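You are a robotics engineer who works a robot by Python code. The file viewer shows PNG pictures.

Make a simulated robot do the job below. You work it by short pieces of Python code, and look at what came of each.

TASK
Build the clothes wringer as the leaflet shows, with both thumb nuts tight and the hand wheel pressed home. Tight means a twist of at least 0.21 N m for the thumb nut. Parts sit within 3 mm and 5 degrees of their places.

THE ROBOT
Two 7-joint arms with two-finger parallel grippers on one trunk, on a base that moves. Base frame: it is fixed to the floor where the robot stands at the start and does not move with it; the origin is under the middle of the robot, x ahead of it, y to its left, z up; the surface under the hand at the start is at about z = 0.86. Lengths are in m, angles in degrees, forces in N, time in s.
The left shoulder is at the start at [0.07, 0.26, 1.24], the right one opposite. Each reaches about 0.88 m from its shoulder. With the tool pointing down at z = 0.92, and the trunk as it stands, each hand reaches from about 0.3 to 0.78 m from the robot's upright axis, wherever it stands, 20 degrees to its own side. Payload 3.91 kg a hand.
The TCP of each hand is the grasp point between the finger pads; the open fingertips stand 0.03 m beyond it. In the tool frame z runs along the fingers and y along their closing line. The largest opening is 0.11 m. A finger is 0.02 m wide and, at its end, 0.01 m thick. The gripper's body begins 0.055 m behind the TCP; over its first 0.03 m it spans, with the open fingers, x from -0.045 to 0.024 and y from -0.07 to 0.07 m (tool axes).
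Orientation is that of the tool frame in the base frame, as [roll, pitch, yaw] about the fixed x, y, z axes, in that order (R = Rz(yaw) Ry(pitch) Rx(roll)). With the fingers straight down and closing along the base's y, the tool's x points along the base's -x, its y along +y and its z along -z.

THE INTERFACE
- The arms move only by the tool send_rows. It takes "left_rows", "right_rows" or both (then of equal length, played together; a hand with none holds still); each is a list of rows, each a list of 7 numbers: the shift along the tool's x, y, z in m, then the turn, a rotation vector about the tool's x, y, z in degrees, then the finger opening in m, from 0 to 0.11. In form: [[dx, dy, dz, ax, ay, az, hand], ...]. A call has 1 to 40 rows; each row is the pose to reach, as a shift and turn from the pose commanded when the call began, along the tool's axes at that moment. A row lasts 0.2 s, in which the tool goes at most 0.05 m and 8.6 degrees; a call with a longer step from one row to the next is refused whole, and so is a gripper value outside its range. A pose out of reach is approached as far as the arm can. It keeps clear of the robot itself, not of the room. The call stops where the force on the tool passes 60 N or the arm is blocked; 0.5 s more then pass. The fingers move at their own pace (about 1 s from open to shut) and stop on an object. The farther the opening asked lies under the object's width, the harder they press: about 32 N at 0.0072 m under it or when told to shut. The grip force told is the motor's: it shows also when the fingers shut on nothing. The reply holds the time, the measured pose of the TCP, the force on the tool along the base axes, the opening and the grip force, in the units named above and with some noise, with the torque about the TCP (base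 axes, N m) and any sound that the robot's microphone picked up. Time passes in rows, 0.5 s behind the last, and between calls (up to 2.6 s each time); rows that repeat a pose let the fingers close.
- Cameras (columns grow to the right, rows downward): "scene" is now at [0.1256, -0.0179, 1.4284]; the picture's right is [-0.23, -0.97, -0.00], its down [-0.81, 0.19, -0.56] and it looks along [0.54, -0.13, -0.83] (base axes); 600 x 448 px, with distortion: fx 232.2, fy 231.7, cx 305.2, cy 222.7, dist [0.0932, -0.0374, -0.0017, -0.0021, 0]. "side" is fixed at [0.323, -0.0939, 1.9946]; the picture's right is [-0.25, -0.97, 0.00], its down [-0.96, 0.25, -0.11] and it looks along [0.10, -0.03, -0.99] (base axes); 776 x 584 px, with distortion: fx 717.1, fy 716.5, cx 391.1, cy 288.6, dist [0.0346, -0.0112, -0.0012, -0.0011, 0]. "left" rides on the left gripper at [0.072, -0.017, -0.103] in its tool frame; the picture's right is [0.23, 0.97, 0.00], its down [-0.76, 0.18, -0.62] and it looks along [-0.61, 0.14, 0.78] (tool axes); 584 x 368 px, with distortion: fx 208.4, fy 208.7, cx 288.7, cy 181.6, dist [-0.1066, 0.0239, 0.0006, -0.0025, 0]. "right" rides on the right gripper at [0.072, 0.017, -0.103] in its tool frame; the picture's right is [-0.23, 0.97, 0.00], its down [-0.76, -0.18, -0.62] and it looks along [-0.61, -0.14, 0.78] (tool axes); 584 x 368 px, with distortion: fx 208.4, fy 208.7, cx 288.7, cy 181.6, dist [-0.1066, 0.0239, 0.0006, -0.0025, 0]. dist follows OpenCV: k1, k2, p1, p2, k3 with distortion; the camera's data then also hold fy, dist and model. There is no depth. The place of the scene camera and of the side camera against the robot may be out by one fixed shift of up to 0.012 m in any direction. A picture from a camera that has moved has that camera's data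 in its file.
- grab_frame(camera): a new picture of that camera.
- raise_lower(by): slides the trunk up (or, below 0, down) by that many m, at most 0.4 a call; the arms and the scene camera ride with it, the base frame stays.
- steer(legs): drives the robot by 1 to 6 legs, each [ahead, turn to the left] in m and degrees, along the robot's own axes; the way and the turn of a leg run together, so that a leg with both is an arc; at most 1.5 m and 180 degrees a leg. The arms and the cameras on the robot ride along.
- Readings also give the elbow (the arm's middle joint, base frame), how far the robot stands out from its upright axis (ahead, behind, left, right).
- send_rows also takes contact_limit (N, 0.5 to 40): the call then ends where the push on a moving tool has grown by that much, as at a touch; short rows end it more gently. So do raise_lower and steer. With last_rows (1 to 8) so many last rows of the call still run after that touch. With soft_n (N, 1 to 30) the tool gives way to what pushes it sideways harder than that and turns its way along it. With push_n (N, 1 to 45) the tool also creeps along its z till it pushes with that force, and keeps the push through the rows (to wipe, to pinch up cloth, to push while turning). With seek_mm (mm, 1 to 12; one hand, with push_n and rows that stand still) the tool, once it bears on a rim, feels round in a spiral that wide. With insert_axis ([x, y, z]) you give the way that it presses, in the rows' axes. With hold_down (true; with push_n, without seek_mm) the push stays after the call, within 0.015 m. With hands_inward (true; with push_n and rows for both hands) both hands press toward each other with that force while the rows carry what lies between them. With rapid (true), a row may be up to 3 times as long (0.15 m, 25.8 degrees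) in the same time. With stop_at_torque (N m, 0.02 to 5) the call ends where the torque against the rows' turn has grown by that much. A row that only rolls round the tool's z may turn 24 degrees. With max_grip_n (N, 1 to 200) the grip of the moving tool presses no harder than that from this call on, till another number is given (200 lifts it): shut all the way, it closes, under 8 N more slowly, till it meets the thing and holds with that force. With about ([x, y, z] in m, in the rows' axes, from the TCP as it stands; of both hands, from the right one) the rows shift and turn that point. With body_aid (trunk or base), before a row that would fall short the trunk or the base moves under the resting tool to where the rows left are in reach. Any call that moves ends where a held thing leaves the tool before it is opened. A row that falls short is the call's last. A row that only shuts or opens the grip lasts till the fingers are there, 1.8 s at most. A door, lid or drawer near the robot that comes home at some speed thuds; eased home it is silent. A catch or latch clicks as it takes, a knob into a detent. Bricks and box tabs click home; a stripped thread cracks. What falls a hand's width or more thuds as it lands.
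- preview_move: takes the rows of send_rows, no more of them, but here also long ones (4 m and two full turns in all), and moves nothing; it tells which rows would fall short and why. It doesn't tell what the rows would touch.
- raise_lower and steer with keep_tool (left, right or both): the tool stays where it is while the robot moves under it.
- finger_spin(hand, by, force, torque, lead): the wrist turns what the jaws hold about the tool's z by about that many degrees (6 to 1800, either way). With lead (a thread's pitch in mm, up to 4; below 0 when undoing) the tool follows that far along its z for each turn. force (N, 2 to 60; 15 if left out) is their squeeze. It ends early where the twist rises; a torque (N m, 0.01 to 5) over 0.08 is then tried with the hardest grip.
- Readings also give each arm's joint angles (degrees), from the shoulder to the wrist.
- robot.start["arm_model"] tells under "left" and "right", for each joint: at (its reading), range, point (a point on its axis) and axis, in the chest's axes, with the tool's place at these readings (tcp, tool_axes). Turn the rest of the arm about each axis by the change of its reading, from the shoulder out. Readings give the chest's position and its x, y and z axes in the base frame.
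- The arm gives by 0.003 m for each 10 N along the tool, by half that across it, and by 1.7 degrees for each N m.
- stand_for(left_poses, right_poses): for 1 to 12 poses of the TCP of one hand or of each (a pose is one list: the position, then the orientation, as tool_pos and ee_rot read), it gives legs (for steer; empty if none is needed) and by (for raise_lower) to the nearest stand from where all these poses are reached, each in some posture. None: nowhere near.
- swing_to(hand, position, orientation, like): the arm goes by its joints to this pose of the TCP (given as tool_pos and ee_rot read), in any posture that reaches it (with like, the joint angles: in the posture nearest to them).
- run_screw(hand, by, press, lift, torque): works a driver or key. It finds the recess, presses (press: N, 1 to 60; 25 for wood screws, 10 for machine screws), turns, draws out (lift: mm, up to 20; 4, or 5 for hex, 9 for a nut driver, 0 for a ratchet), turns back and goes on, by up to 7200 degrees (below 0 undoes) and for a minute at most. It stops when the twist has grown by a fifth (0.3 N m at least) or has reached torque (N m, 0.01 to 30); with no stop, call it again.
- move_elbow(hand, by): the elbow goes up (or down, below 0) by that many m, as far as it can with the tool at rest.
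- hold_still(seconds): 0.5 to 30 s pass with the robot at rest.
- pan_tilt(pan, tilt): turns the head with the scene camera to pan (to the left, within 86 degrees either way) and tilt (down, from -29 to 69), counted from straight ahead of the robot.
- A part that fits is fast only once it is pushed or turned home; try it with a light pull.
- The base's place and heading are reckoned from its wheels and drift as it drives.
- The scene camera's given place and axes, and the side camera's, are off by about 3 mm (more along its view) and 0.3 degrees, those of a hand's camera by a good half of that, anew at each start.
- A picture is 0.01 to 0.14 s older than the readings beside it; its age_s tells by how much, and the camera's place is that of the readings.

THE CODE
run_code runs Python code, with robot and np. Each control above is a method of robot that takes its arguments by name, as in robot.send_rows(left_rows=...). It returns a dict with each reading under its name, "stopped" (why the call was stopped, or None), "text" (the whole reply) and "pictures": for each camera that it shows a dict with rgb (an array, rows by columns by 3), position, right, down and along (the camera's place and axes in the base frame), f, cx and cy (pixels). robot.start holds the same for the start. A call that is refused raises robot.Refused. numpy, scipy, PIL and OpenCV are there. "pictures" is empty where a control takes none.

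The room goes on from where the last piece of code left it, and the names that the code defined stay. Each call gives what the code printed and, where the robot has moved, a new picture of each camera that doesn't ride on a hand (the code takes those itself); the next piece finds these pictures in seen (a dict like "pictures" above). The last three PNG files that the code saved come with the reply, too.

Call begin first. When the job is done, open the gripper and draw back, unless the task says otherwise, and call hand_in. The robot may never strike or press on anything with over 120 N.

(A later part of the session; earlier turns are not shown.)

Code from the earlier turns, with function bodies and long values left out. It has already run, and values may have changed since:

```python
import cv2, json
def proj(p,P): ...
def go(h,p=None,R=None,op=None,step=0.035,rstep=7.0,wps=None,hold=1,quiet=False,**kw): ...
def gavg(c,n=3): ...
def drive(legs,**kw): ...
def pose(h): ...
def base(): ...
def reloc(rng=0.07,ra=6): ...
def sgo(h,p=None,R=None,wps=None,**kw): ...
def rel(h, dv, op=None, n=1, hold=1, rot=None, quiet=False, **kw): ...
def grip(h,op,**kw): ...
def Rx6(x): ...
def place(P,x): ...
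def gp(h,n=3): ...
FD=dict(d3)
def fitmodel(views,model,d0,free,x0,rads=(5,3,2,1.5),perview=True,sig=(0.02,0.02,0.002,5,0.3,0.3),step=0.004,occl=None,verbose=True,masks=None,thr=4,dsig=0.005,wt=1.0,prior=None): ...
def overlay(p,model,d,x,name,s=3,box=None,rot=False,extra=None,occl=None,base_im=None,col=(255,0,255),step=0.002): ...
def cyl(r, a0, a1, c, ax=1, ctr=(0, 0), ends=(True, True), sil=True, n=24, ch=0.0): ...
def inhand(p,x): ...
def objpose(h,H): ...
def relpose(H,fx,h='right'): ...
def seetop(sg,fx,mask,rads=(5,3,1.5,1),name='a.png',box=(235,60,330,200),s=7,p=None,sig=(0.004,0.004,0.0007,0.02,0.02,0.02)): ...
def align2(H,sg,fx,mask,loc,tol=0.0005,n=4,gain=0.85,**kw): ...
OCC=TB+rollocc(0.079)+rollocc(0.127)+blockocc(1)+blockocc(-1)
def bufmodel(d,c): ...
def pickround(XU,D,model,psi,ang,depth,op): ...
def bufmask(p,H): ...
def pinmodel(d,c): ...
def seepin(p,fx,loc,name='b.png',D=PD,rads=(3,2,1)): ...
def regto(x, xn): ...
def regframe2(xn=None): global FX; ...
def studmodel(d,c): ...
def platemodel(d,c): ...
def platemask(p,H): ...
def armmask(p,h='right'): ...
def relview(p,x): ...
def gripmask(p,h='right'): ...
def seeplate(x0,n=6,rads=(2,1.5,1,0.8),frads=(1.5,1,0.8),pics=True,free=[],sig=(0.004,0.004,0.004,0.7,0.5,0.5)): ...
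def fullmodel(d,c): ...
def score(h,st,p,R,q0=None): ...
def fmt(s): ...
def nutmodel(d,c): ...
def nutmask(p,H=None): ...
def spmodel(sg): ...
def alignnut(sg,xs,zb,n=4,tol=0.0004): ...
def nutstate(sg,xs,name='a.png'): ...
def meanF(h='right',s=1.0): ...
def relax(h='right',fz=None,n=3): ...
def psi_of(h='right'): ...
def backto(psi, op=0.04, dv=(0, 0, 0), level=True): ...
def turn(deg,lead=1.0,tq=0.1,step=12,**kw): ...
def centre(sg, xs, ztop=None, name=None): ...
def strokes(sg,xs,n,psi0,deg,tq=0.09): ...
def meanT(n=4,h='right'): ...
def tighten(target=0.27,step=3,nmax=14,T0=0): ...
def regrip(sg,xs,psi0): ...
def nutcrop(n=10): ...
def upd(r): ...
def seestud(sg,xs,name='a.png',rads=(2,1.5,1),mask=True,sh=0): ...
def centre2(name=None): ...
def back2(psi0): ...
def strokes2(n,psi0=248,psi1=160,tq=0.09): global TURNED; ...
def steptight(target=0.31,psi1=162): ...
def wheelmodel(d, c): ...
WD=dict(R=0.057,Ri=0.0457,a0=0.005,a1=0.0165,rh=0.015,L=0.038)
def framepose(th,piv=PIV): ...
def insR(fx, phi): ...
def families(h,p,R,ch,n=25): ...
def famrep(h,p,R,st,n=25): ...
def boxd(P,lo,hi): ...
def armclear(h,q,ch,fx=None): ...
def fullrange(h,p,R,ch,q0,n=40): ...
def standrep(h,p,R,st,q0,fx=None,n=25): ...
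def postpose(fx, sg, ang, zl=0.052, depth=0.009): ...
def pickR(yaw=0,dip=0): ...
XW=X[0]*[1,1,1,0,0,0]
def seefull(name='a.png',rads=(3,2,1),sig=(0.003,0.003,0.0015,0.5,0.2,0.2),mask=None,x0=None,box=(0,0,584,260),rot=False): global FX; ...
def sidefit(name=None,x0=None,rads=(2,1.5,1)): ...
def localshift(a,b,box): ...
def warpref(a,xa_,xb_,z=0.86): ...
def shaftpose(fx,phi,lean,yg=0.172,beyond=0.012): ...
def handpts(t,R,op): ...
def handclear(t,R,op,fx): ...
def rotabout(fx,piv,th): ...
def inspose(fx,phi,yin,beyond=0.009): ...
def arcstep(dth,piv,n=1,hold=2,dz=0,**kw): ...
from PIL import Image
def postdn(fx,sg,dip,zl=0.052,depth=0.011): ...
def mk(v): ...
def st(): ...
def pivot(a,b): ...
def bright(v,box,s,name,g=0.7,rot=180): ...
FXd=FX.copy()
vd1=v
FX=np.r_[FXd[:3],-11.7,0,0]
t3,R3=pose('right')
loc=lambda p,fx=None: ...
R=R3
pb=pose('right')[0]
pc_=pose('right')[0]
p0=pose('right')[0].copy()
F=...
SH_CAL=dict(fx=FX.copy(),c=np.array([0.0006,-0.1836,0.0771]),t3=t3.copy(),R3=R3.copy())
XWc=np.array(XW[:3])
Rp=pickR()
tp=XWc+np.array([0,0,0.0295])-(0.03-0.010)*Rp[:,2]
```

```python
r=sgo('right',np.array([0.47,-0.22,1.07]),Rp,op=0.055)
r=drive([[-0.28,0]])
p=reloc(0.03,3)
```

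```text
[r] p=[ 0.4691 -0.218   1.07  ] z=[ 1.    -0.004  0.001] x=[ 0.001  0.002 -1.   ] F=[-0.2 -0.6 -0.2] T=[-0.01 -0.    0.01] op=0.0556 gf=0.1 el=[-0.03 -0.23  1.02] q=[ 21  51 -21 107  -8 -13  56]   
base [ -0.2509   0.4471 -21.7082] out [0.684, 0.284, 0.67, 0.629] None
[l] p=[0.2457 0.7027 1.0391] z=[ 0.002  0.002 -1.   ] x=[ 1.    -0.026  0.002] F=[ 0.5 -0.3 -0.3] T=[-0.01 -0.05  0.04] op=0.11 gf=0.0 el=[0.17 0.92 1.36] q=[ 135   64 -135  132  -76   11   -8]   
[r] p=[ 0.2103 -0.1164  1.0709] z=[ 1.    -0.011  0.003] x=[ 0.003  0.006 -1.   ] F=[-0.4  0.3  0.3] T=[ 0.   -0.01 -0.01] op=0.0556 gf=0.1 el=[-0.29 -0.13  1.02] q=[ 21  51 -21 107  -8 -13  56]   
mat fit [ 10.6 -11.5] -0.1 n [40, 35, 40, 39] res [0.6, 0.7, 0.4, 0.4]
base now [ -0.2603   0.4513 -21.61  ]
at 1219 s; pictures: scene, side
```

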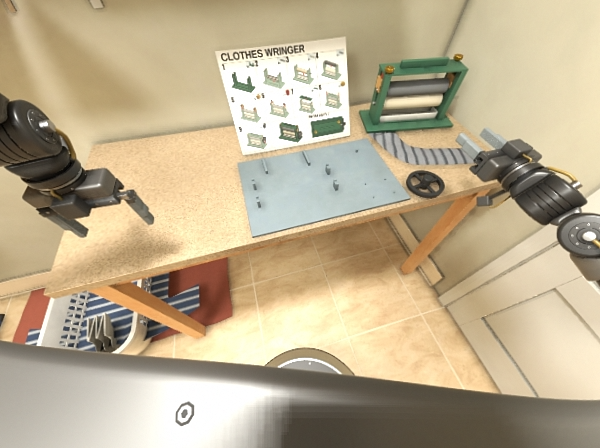

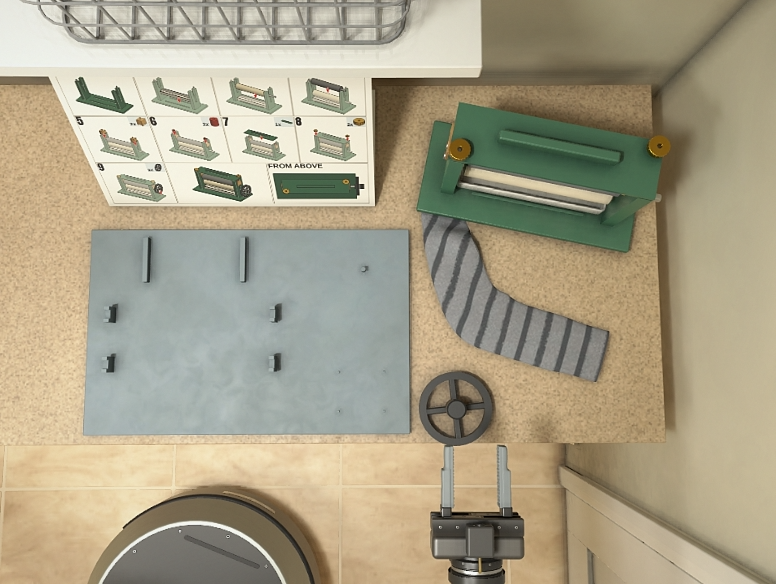

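```python
Rv=pickR(0,-60); print(Rv[:,2])
if Rv[2,2]>0: Rv=pickR(0,60)
print(Rv[:,2],Rv[:,0])
r=sgo('right',np.array([0.215,-0.115,0.975]),Rv,op=0.055)
vw=gp('right',4)
d,X=fitmodel([vw],wheelmodel,WD,[],XW,rads=(8,5,3,2,1),sig=(0.01,0.01,0.002,0.01,0.3,0.3),step=0.003)
overlay(vw,wheelmodel,WD,X[0],'a.png',3,box=(0,0,584,368),rot=True,step=0.003)
print(np.round(X[0],4))
```

```text
[0.5   0.    0.866]
[ 0.5    0.    -0.866] [-0.866  0.    -0.5  ]
[r] p=[ 0.215  -0.1163  0.9755] z=[ 0.5   -0.002 -0.866] x=[-0.866  0.    -0.5  ] F=[0.3 0.5 0.3] T=[-0.03  0.04  0.01] op=0.0556 gf=0.0 el=[-0.14 -0.14  1.14] q=[ 65  45 -50  83 -78 -24  91]   
{} n [214] mad 0.16 [[ 0.2678 -0.1051  0.8591 -0.     -0.1901  0.026 ]]
[ 0.2678 -0.1051  0.8591 -0.     -0.1901  0.026 ]
at 1221 s; pictures: scene, side, a.png
```

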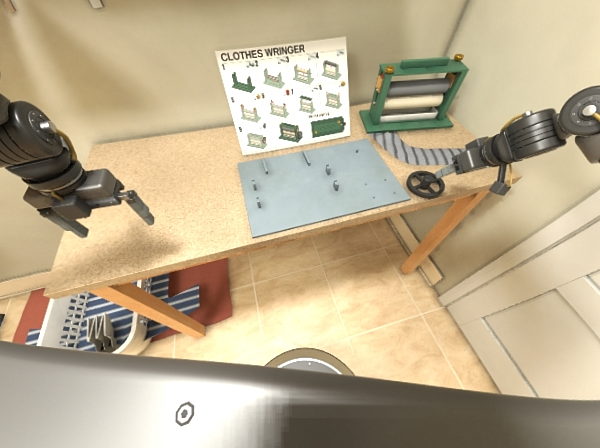

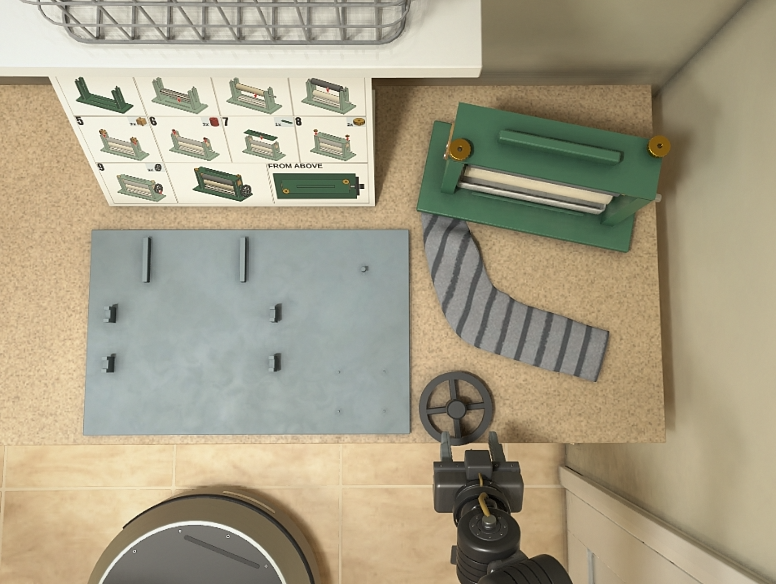

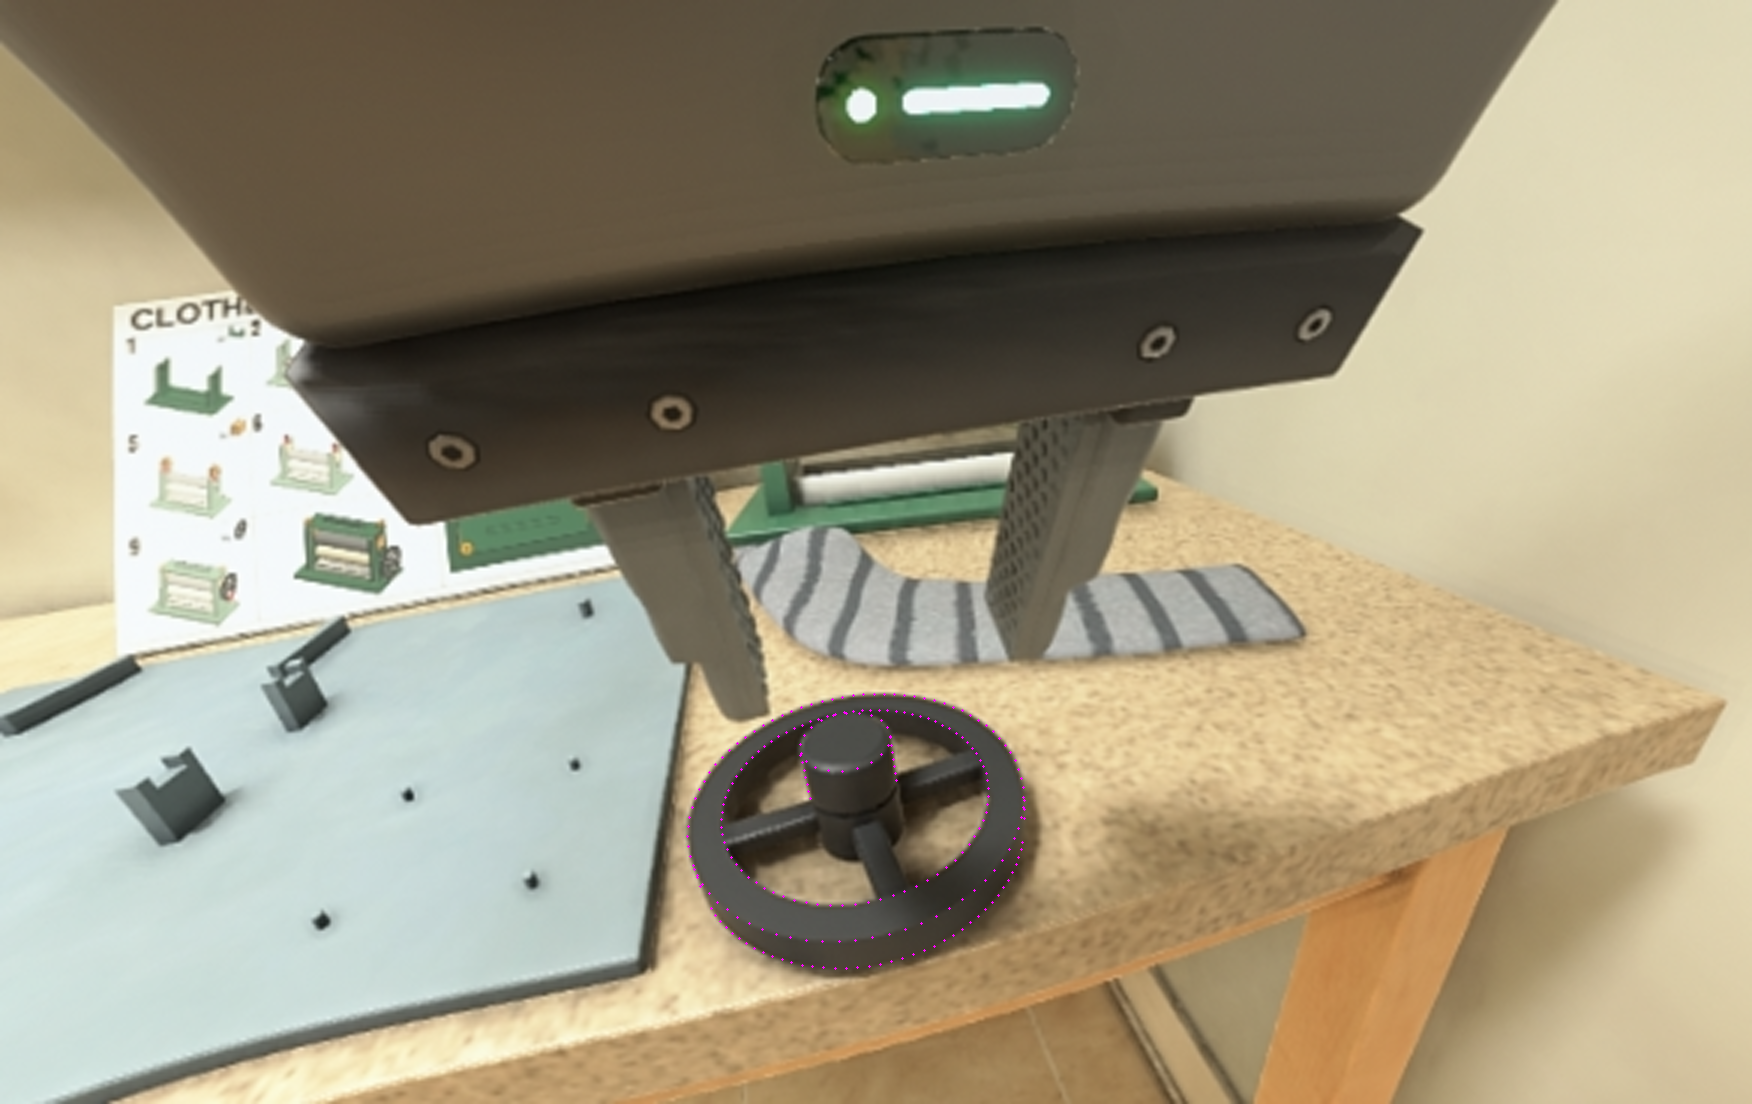

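```python
XW2=X[0].copy(); XW2[4:]=0
tp=XW2[:3]+np.array([0,0,0.0300])-0.018*Rp[:,2]
r=sgo('right',wps=[(np.array([0.16,tp[1],0.97]),pickR(0,25)),(np.array([0.16,tp[1],tp[2]+0.006]),Rp)],op=0.05)
r=go('right',tp+np.array([-0.03,0,0.005]),Rp,step=0.008,contact_limit=3)
v=gp('right',4); bright(v,(0,0,584,368),2.5,'a.png',0.8,180)
pc=gavg('scene',3); Image.fromarray(pc['rgb'].astype(np.uint8)).crop((385,150,495,230)).resize((1100,800),Image.LANCZOS).save('b.png')
```

```text
[r] p=[ 0.1597 -0.1045  0.8948] z=[1.    0.007 0.003] x=[ 0.003  0.002 -1.   ] F=[-0.9 -0.   0.2] T=[ 0.01 -0.02 -0.03] op=0.0506 gf=0.1 el=[-0.32 -0.1   0.99] q=[ 13  49 -40  91  17   8  50]   
[r] p=[ 0.2201 -0.1063  0.8922] z=[ 1.    -0.002 -0.001] x=[-0.001 -0.005 -1.   ] F=[0.1 0.4 0.7] T=[-0.02  0.03  0.  ] op=0.0506 gf=0.0 el=[-0.27 -0.08  0.98] q=[ 21  43 -42  82  12   8  48]
at 1227 s; pictures: scene, side, a.png, b.png
```

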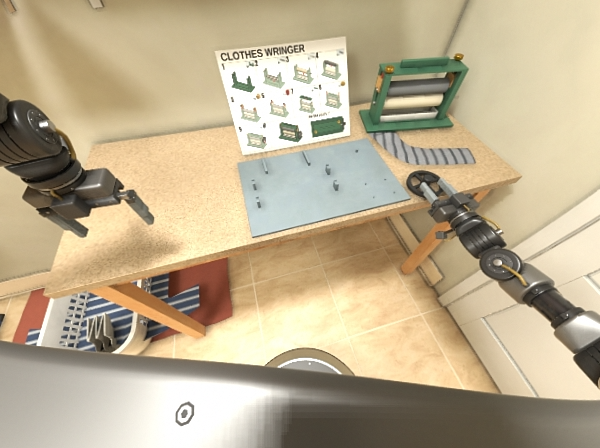

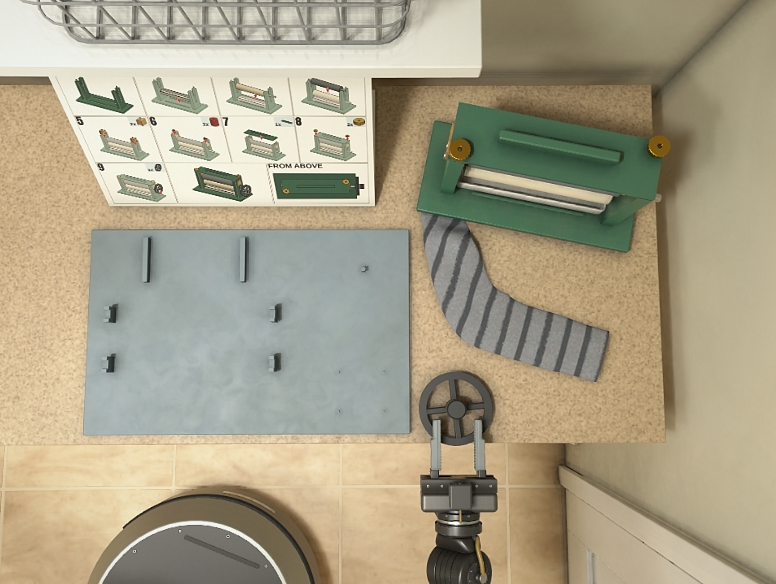

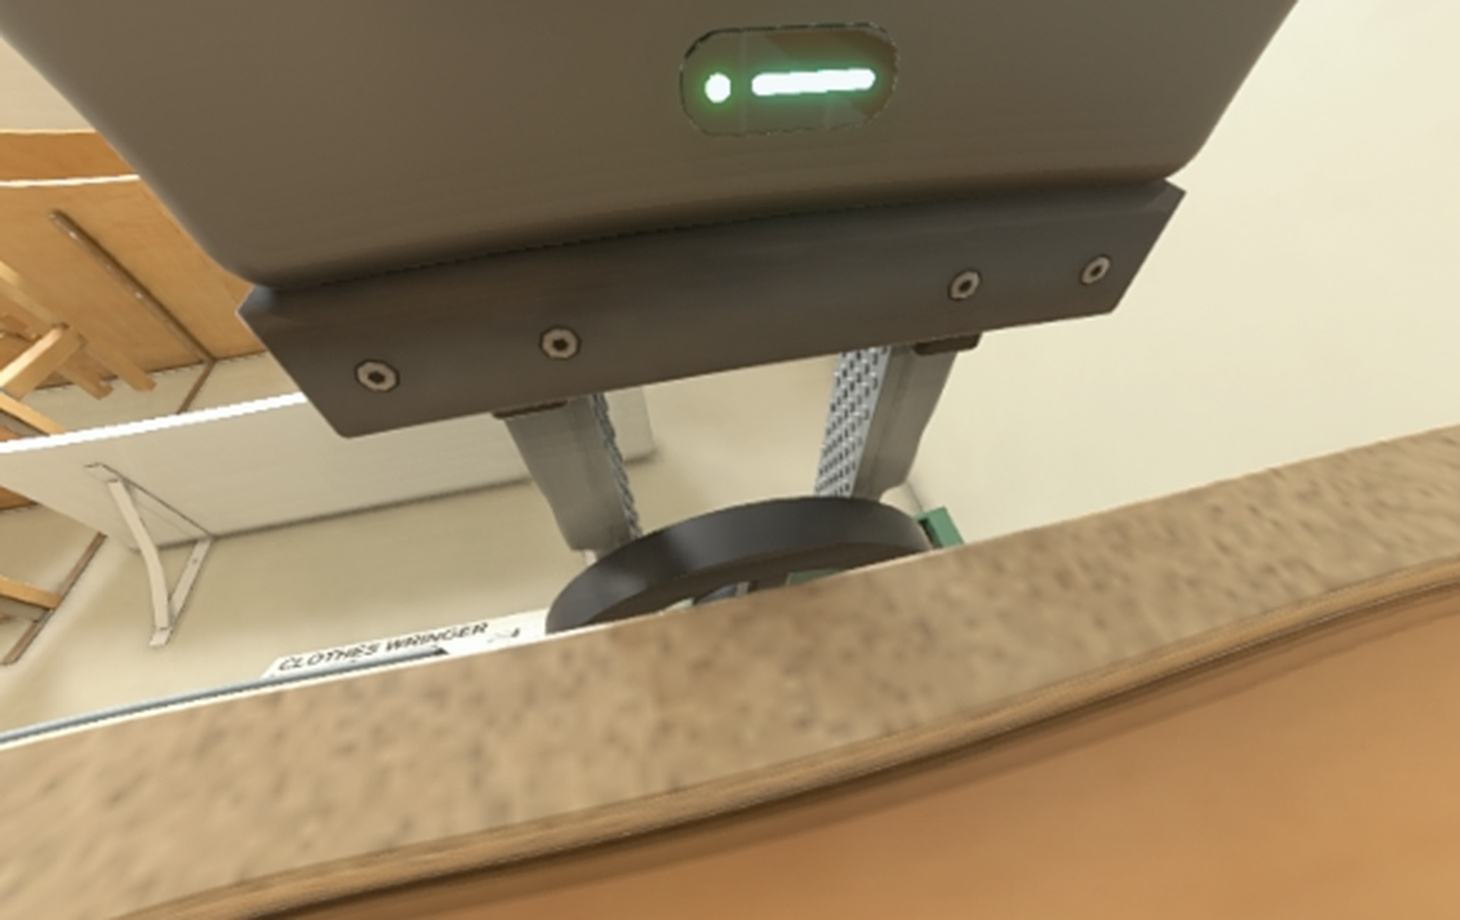

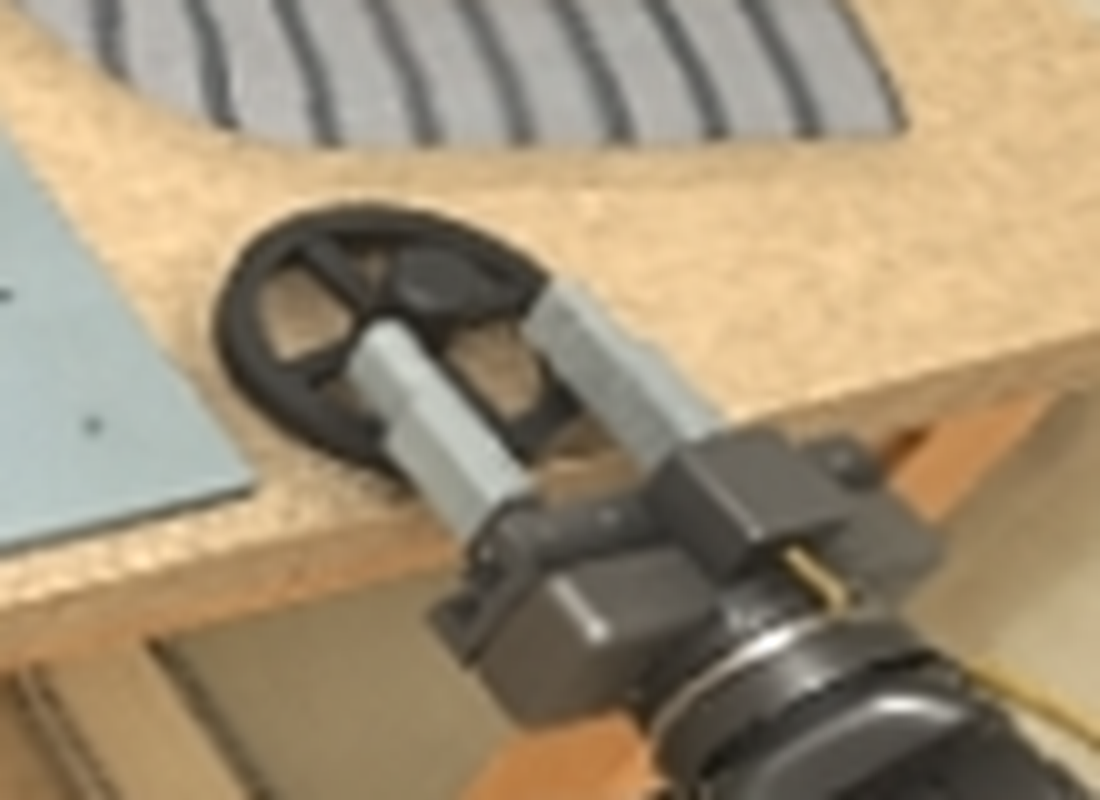

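```python
Sw0=gavg('side',3)
r=go('right',tp+np.array([0,0,0.0035]),Rp,op=0.044,step=0.005,contact_limit=3)
p,R=pose('right'); print(np.round((p-tp)*1000,1))
rel('right',(tp-p)*0.9,n=2,hold=2)
Sw1=gavg('side',3); print('wheel shift',localshift(Sw0,Sw1,(415,365,500,398)))
Image.fromarray(Sw1['rgb'].astype(np.uint8)).crop((400,355,520,500)).resize((840,1015),Image.LANCZOS).save('a.png')
```

```text
[r] p=[ 0.2512 -0.1046  0.8936] z=[ 1.    -0.002 -0.003] x=[-0.003  0.001 -1.   ] F=[-0.5  0.9 -0.3] T=[-0.02  0.01  0.04] op=0.0445 gf=0.0 el=[-0.24 -0.08  0.97] q=[ 25  39 -42  78  10   8  48] {'table': 0.03}  
[1.4 0.6 4.5]
[r] p=[ 0.249  -0.1049  0.8901] z=[ 1.    -0.004 -0.005] x=[-0.005  0.002 -1.   ] F=[0.6 0.7 0.1] T=[ 0.03 -0.    0.  ] op=0.0445 gf=0.0 el=[-0.24 -0.08  0.97] q=[ 25  39 -42  77  10   8  47] {'table': 0.028}  
wheel shift [-0.05 -0.02]
at 1230 s; pictures: scene, side, a.png
```

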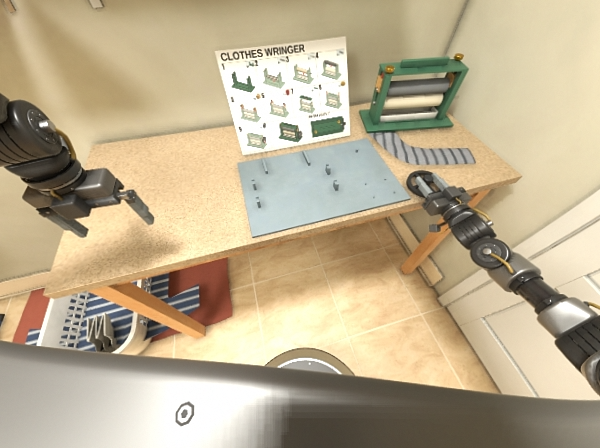

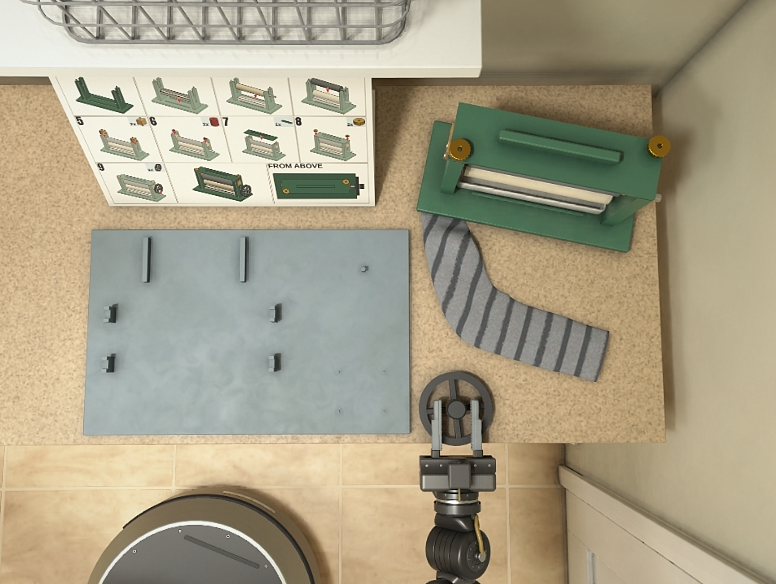

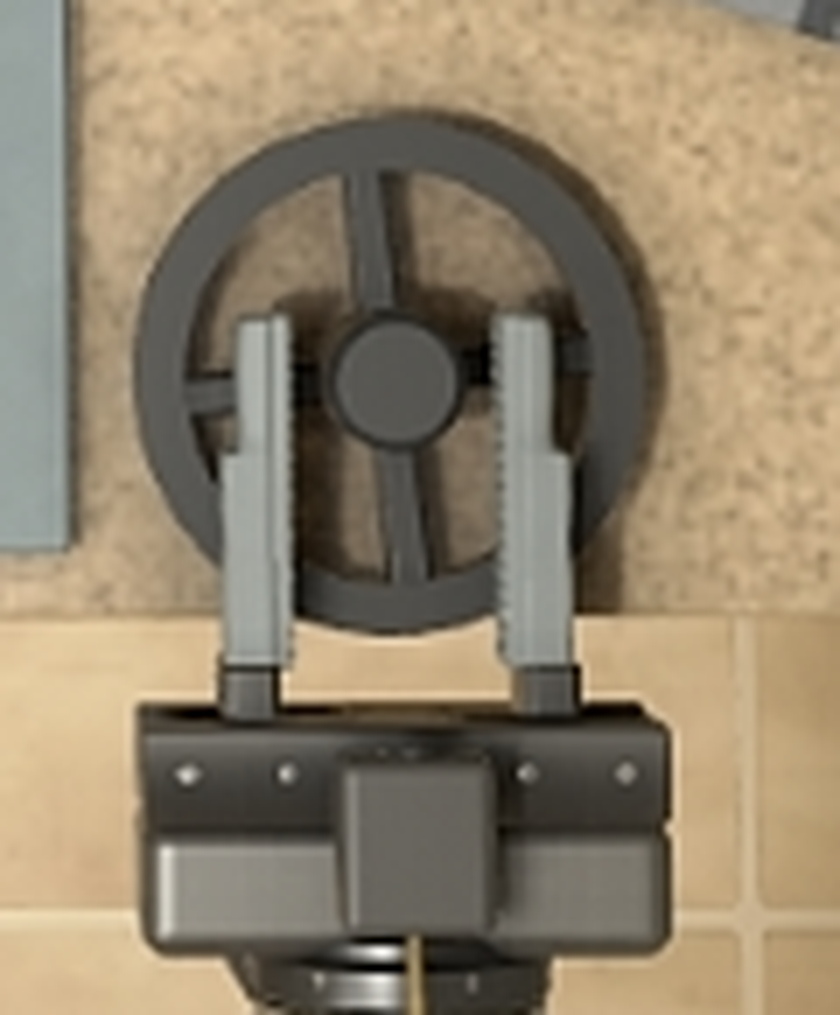

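```python
grip('right',0.0); print(np.round(meanF(),1))
HW0=relpose(XW2,*pose('right')) if False else None
tg,Rg=pose('right')
rel('right',[0,0,0.02],n=4,hold=1)
rel('right',[-0.03,0,0.13],n=5,hold=1)
print(np.round(meanF(),1))
v=gp('right',4); bright(v,(0,0,584,368),2.5,'a.png',0.7,180)
```

```text
[r] p=[ 0.2501 -0.1058  0.8891] z=[ 1.    -0.    -0.003] x=[-0.003  0.001 -1.   ] F=[-0.1  0.2  0.4] T=[-0.03 -0.02  0.02] op=0.0291 gf=31.5 el=[-0.24 -0.08  0.97] q=[ 25  39 -42  77  10   9  47] {'table': 0.028}  
[-0.2  0.3  0.6]
[r] p=[ 0.25   -0.1071  0.9082] z=[ 1.    -0.    -0.003] x=[-0.003  0.001 -1.   ] F=[-0.9  0.1 -1.6] T=[ 0.01  0.08 -0.02] op=0.0291 gf=31.9 el=[-0.24 -0.08  0.98] q=[ 25  41 -42  81   9   6  48] {'table': 0.043}  
[r] p=[ 0.2187 -0.1053  1.0376] z=[ 1.    -0.    -0.005] x=[-0.005  0.002 -1.   ] F=[ 0.1 -0.4 -1.1] T=[-0.01  0.02 -0.09] op=0.0291 gf=31.8 el=[-0.28 -0.13  1.04] q=[ 27  53 -37 103   3 -11  57]   
[-0.1 -0.  -0.8]
at 1236 s; pictures: scene, side, a.png
```

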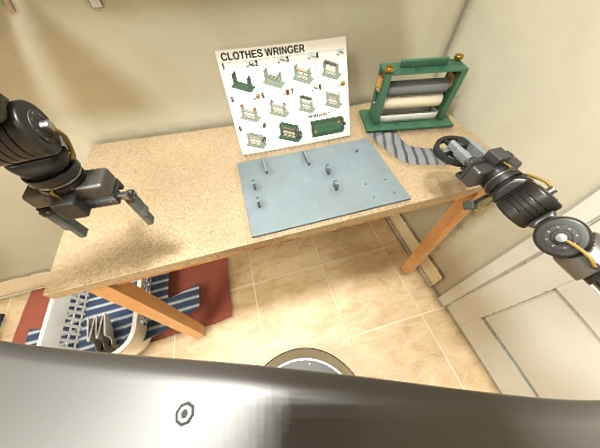

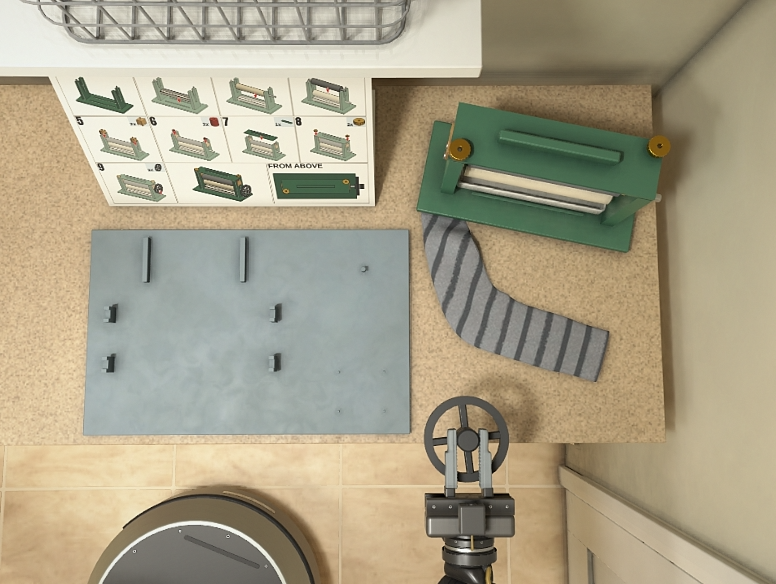

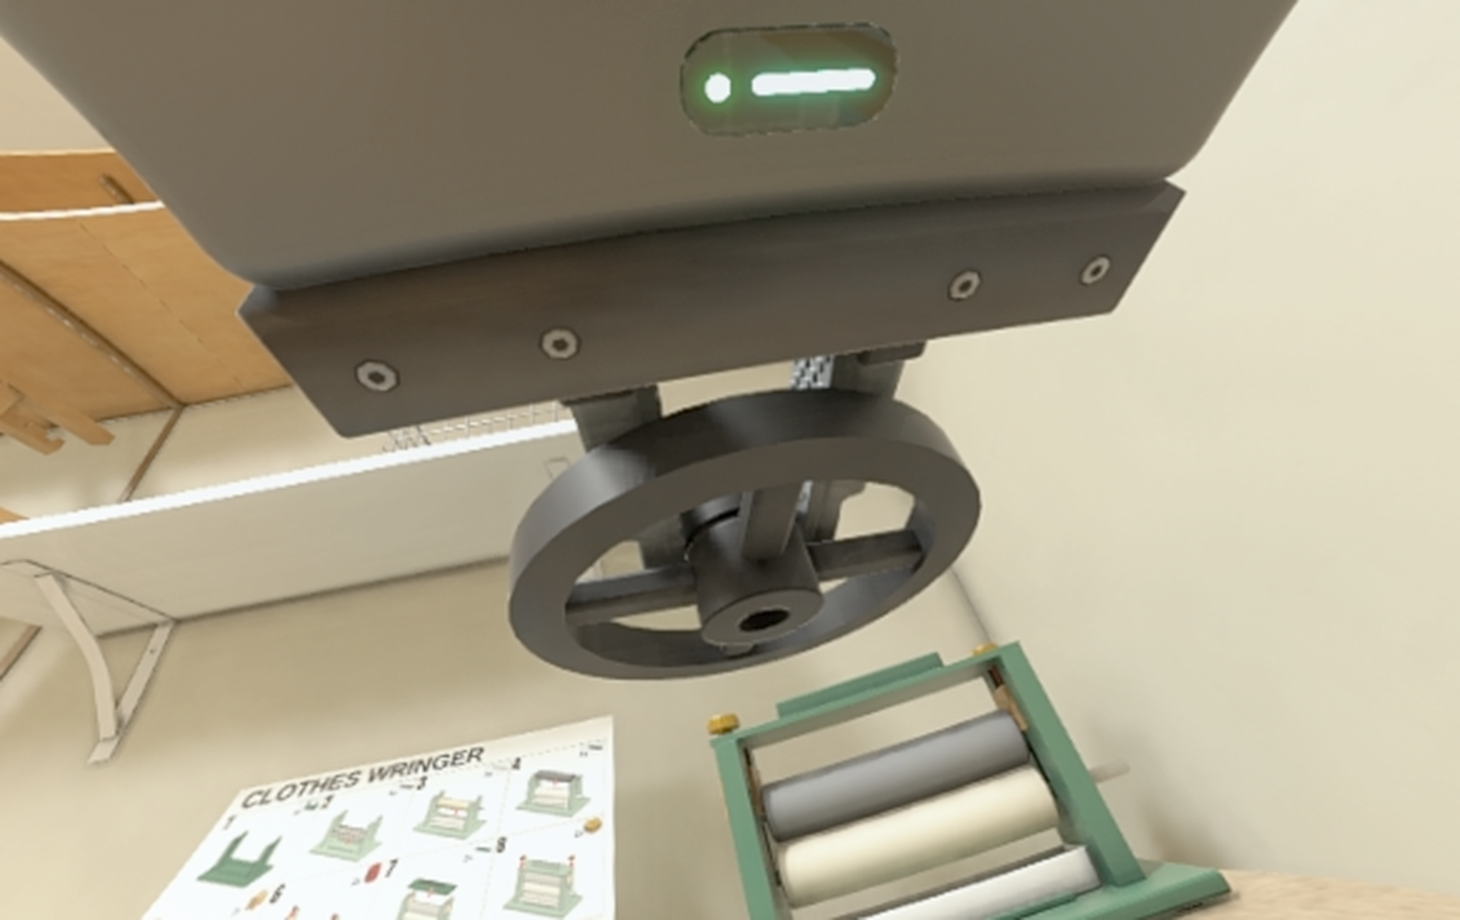

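```python
HW=(Rg.T@(XW2[:3]-tg),Rg.T@Rx6(XW2)); print(np.round(HW[0],4))
def wheelmodel2(d,c):
    E,B=wheelmodel(d,c)
    if c[2]<0: E=E+cyl(d['rb'],0.0,0.001,c,ax=2,ends=(True,False),sil=False,n=16)
    return E,B
WD2=dict(WD,rb=0.0063)
v=gp('right',4); x0=objpose('right',HW)
d,X=fitmodel([v],wheelmodel2,WD2,['rb'],x0,rads=(5,3,2,1),sig=(0.002,0.002,0.002,0.01,1.5,1.5),step=0.002)
overlay(v,wheelmodel2,d,X[0],'a.png',6,box=(180,80,400,230),rot=True,step=0.002)
HW2=inhand(v,X[0]); print(np.round(HW2[0],4),np.round(HW2[1][:,2],4))
d3,X3=fitmodel([v],wheelmodel2,d,['rb','a0','a1','rh','Ri'],X[0],rads=(2,1,1),sig=(0.002,0.002,0.002,0.01,1.5,1.5),step=0.002)
HW3=inhand(v,X3[0]); print(np.round(HW3[0],4),np.round(HW3[1][:,2],4))
overlay(v,wheelmodel2,d3,X3[0],'b.png',6,box=(180,80,400,230),rot=True,step=0.002)
```

```text
[0.03   0.0006 0.0179]
{'rb': 4.7} n [288] mad 0.13 [[ 0.2361 -0.1054  1.0097 -0.3001 -0.1351  0.2037]]
[ 0.0276 -0.0001  0.0178] [-1.      0.0041 -0.0014]
{'rb': 4.3, 'a0': 5.5, 'a1': 17.6, 'rh': 15.4, 'Ri': 45.7} n [291] mad 0.11 [[ 0.2362 -0.1054  1.0093 -0.3001 -0.1262  0.226 ]]
[ 0.028  -0.0001  0.0179] [-1.      0.0039 -0.001 ]
at 1236 s; pictures: a.png, b.png
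```

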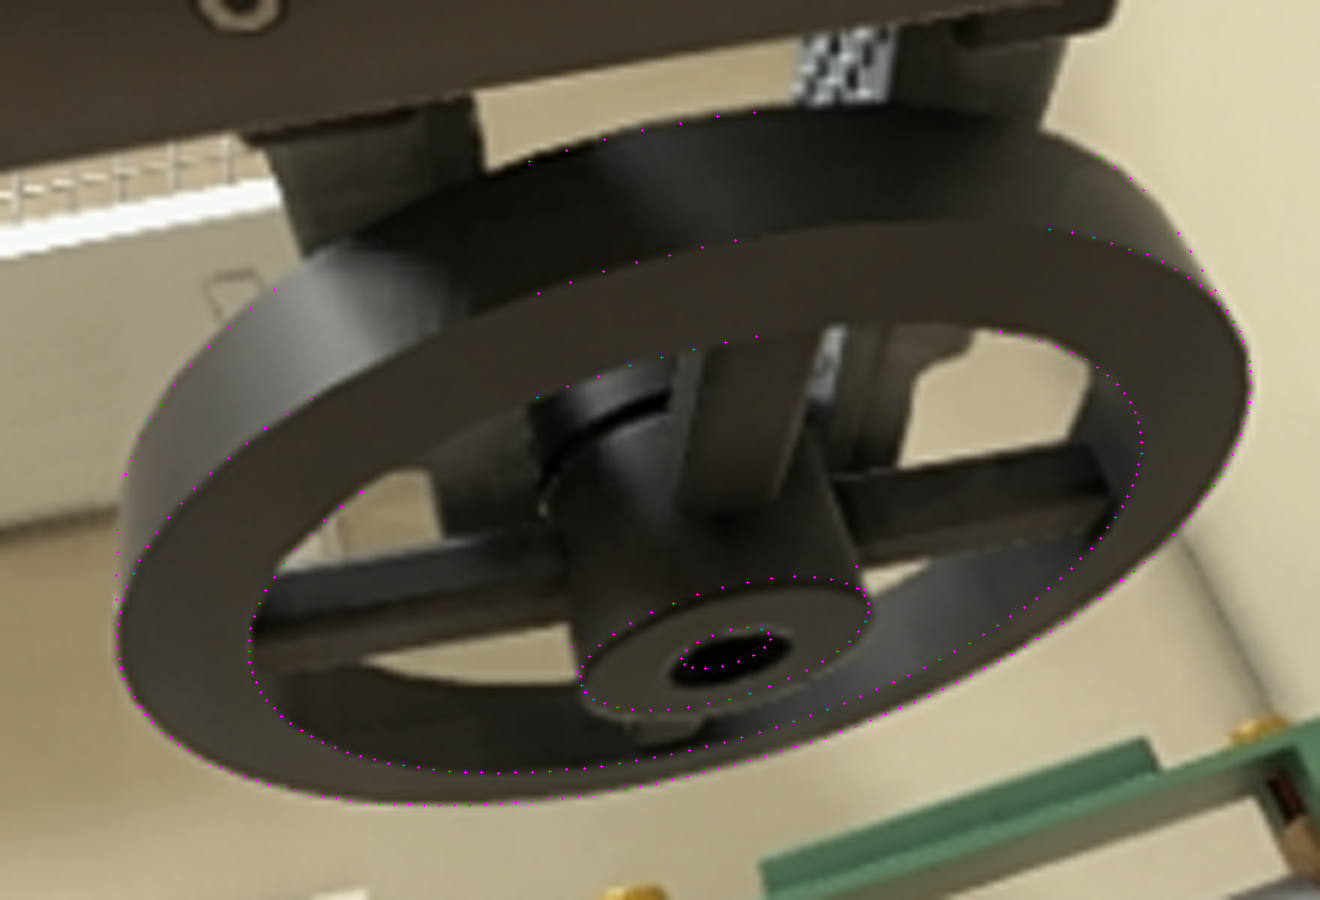

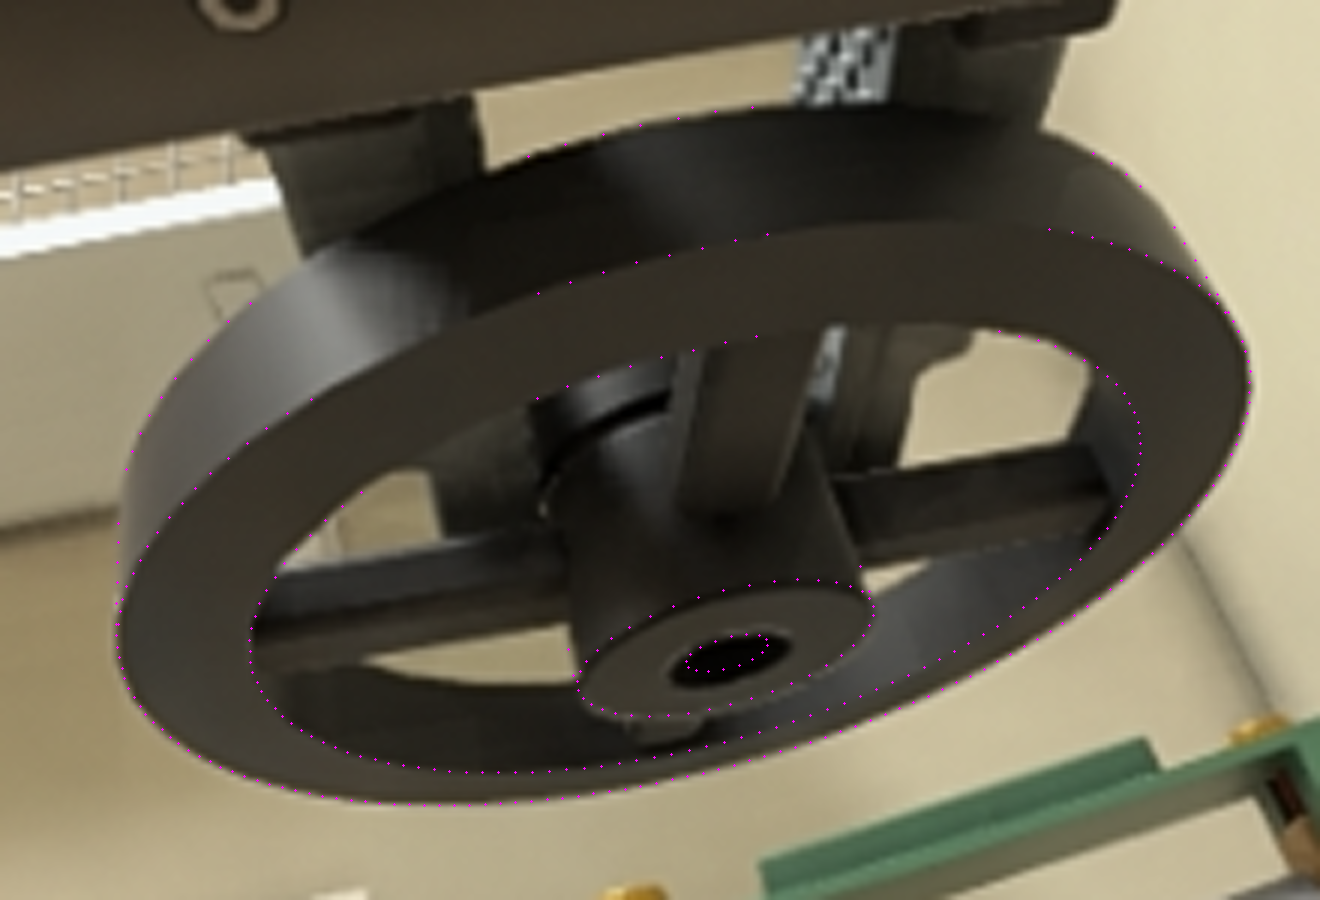

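```python
HW=(np.array([0.0283,0.0,0.0179]),HW3[1])
FX=SH_CAL['fx'].copy()
Ri=insR(FX,18)
r=sgo('right',np.array([0.165,-0.20,1.05]),Ri)
r=drive([[0.28,0]])
p=reloc(0.03,3)
```

```text
[r] p=[ 0.1653 -0.2019  1.0528] z=[ 0.932 -0.199 -0.304] x=[ 0.208  0.978 -0.002] F=[ 0.1  0.7 -0.9] T=[0.   0.02 0.02] op=0.0291 gf=31.7 el=[-0.31 -0.15  1.07] q=[ 25  60 -18 105 -26 -24 162]   
base [ -0.0029   0.3491 -21.91  ] out [0.68, 0.284, 0.67, 0.664] None
[l] p=[0.4993 0.6018 1.0372] z=[ 0.     0.003 -1.   ] x=[ 1.    -0.025 -0.   ] F=[ 0.1  0.2 -0.3] T=[-0.06  0.02 -0.01] op=0.11 gf=0.0 el=[0.42 0.82 1.36] q=[ 135   64 -135  132  -76   11   -8]   
[r] p=[ 0.4283 -0.3066  1.0509] z=[ 0.931 -0.193 -0.311] x=[0.205 0.979 0.005] F=[-0.1  0.4 -2.4] T=[0. 0. 0.] op=0.0291 gf=31.6 el=[-0.06 -0.26  1.08] q=[ 25  60 -18 105 -27 -24 162]   
mat fit [-3.7 -5.3] -0.19 n [40, 40, 40, 40] res [0.9, 0.9, 0.6, 0.6]
base now [  0.002    0.347  -21.7217]
at 1241 s; pictures: scene, side
```

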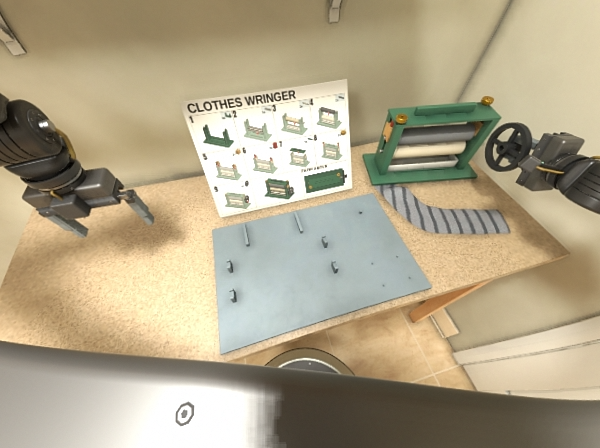

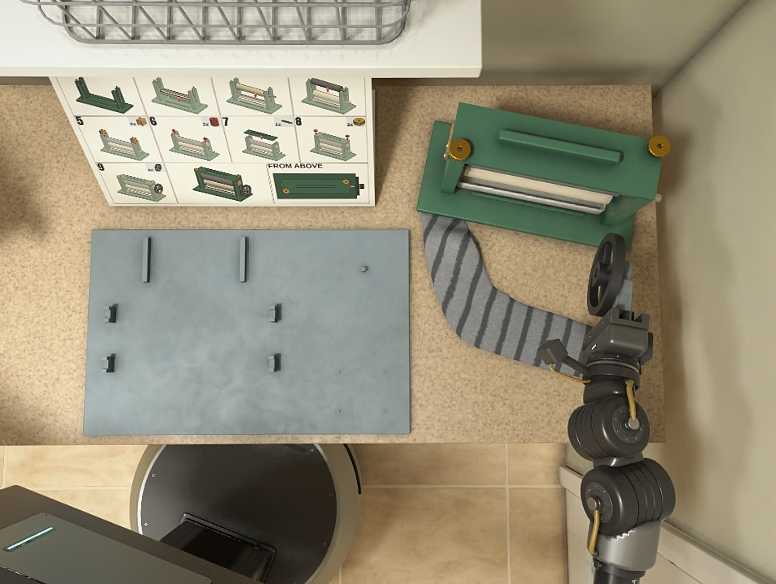

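```python
t1,R1=vd1['tcp']
r=sgo('right',t1,R1,step=0.02)
def wmask(v):
    t,R=v['tcp']; a=np.linspace(0,2*np.pi,60); P=np.concatenate([np.c_[0.059*np.cos(a),0.059*np.sin(a),np.full(60,z)] for z in (0.003,0.019)]+[np.c_[0.017*np.cos(a),0.017*np.sin(a),np.full(60,-0.001)]])
    W=t+(P@HW[1].T+HW[0])@R.T; m=np.full(v['rgb'].shape[:2],255,np.uint8); cv2.fillConvexPoly(m,cv2.convexHull(np.round(proj(v,W)).astype(np.int32)),0); return m
def fitv(v,x0,rads=(4,2,1),sig=(0.005,0.005,0.002,0.6,0.3,0.3),mask=None):
    d,X=fitmodel([v],fullmodel,FD,[],x0,rads=rads,sig=sig,occl=OCC,step=0.003,masks=[wmask(v) if mask is None else mask]); return X[0]
v=gp('right',4); xn=fitv(v,FXd,rads=(8,5,3,2,1)); xo=fitv(vd1,FXd,mask=wmask(v))
overlay(v,fullmodel,FD,xn,'a.png',3,box=(0,0,584,368),occl=OCC,step=0.003)
sh=lambda x: place([0,-0.1836,0.0786],x)
print('shaft new-old',np.round((sh(xn)-sh(xo))*1000,1),np.round(xn[3:]-xo[3:],2))
```

```text
[r] p=[ 0.4579 -0.3924  0.9839] z=[ 0.932 -0.19  -0.309] x=[0.201 0.979 0.005] F=[ 0.3  0.6 -0.9] T=[-0.01  0.02  0.  ] op=0.0291 gf=32.0 el=[-0.01 -0.25  1.05] q=[ 30  54 -21  79 -24  -7 148]   
{} n [307] mad 0.26 [[  0.6207  -0.2296   0.8619 -11.5907  -0.1167   0.0092]]
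{} n [317] mad 0.27 [[  0.623   -0.2321   0.8606 -11.8079  -0.0157  -0.018 ]]
shaft new-old [-1.6  2.4  1.7] [ 0.22 -0.1   0.03]
at 1243 s; pictures: scene, side, a.png
```

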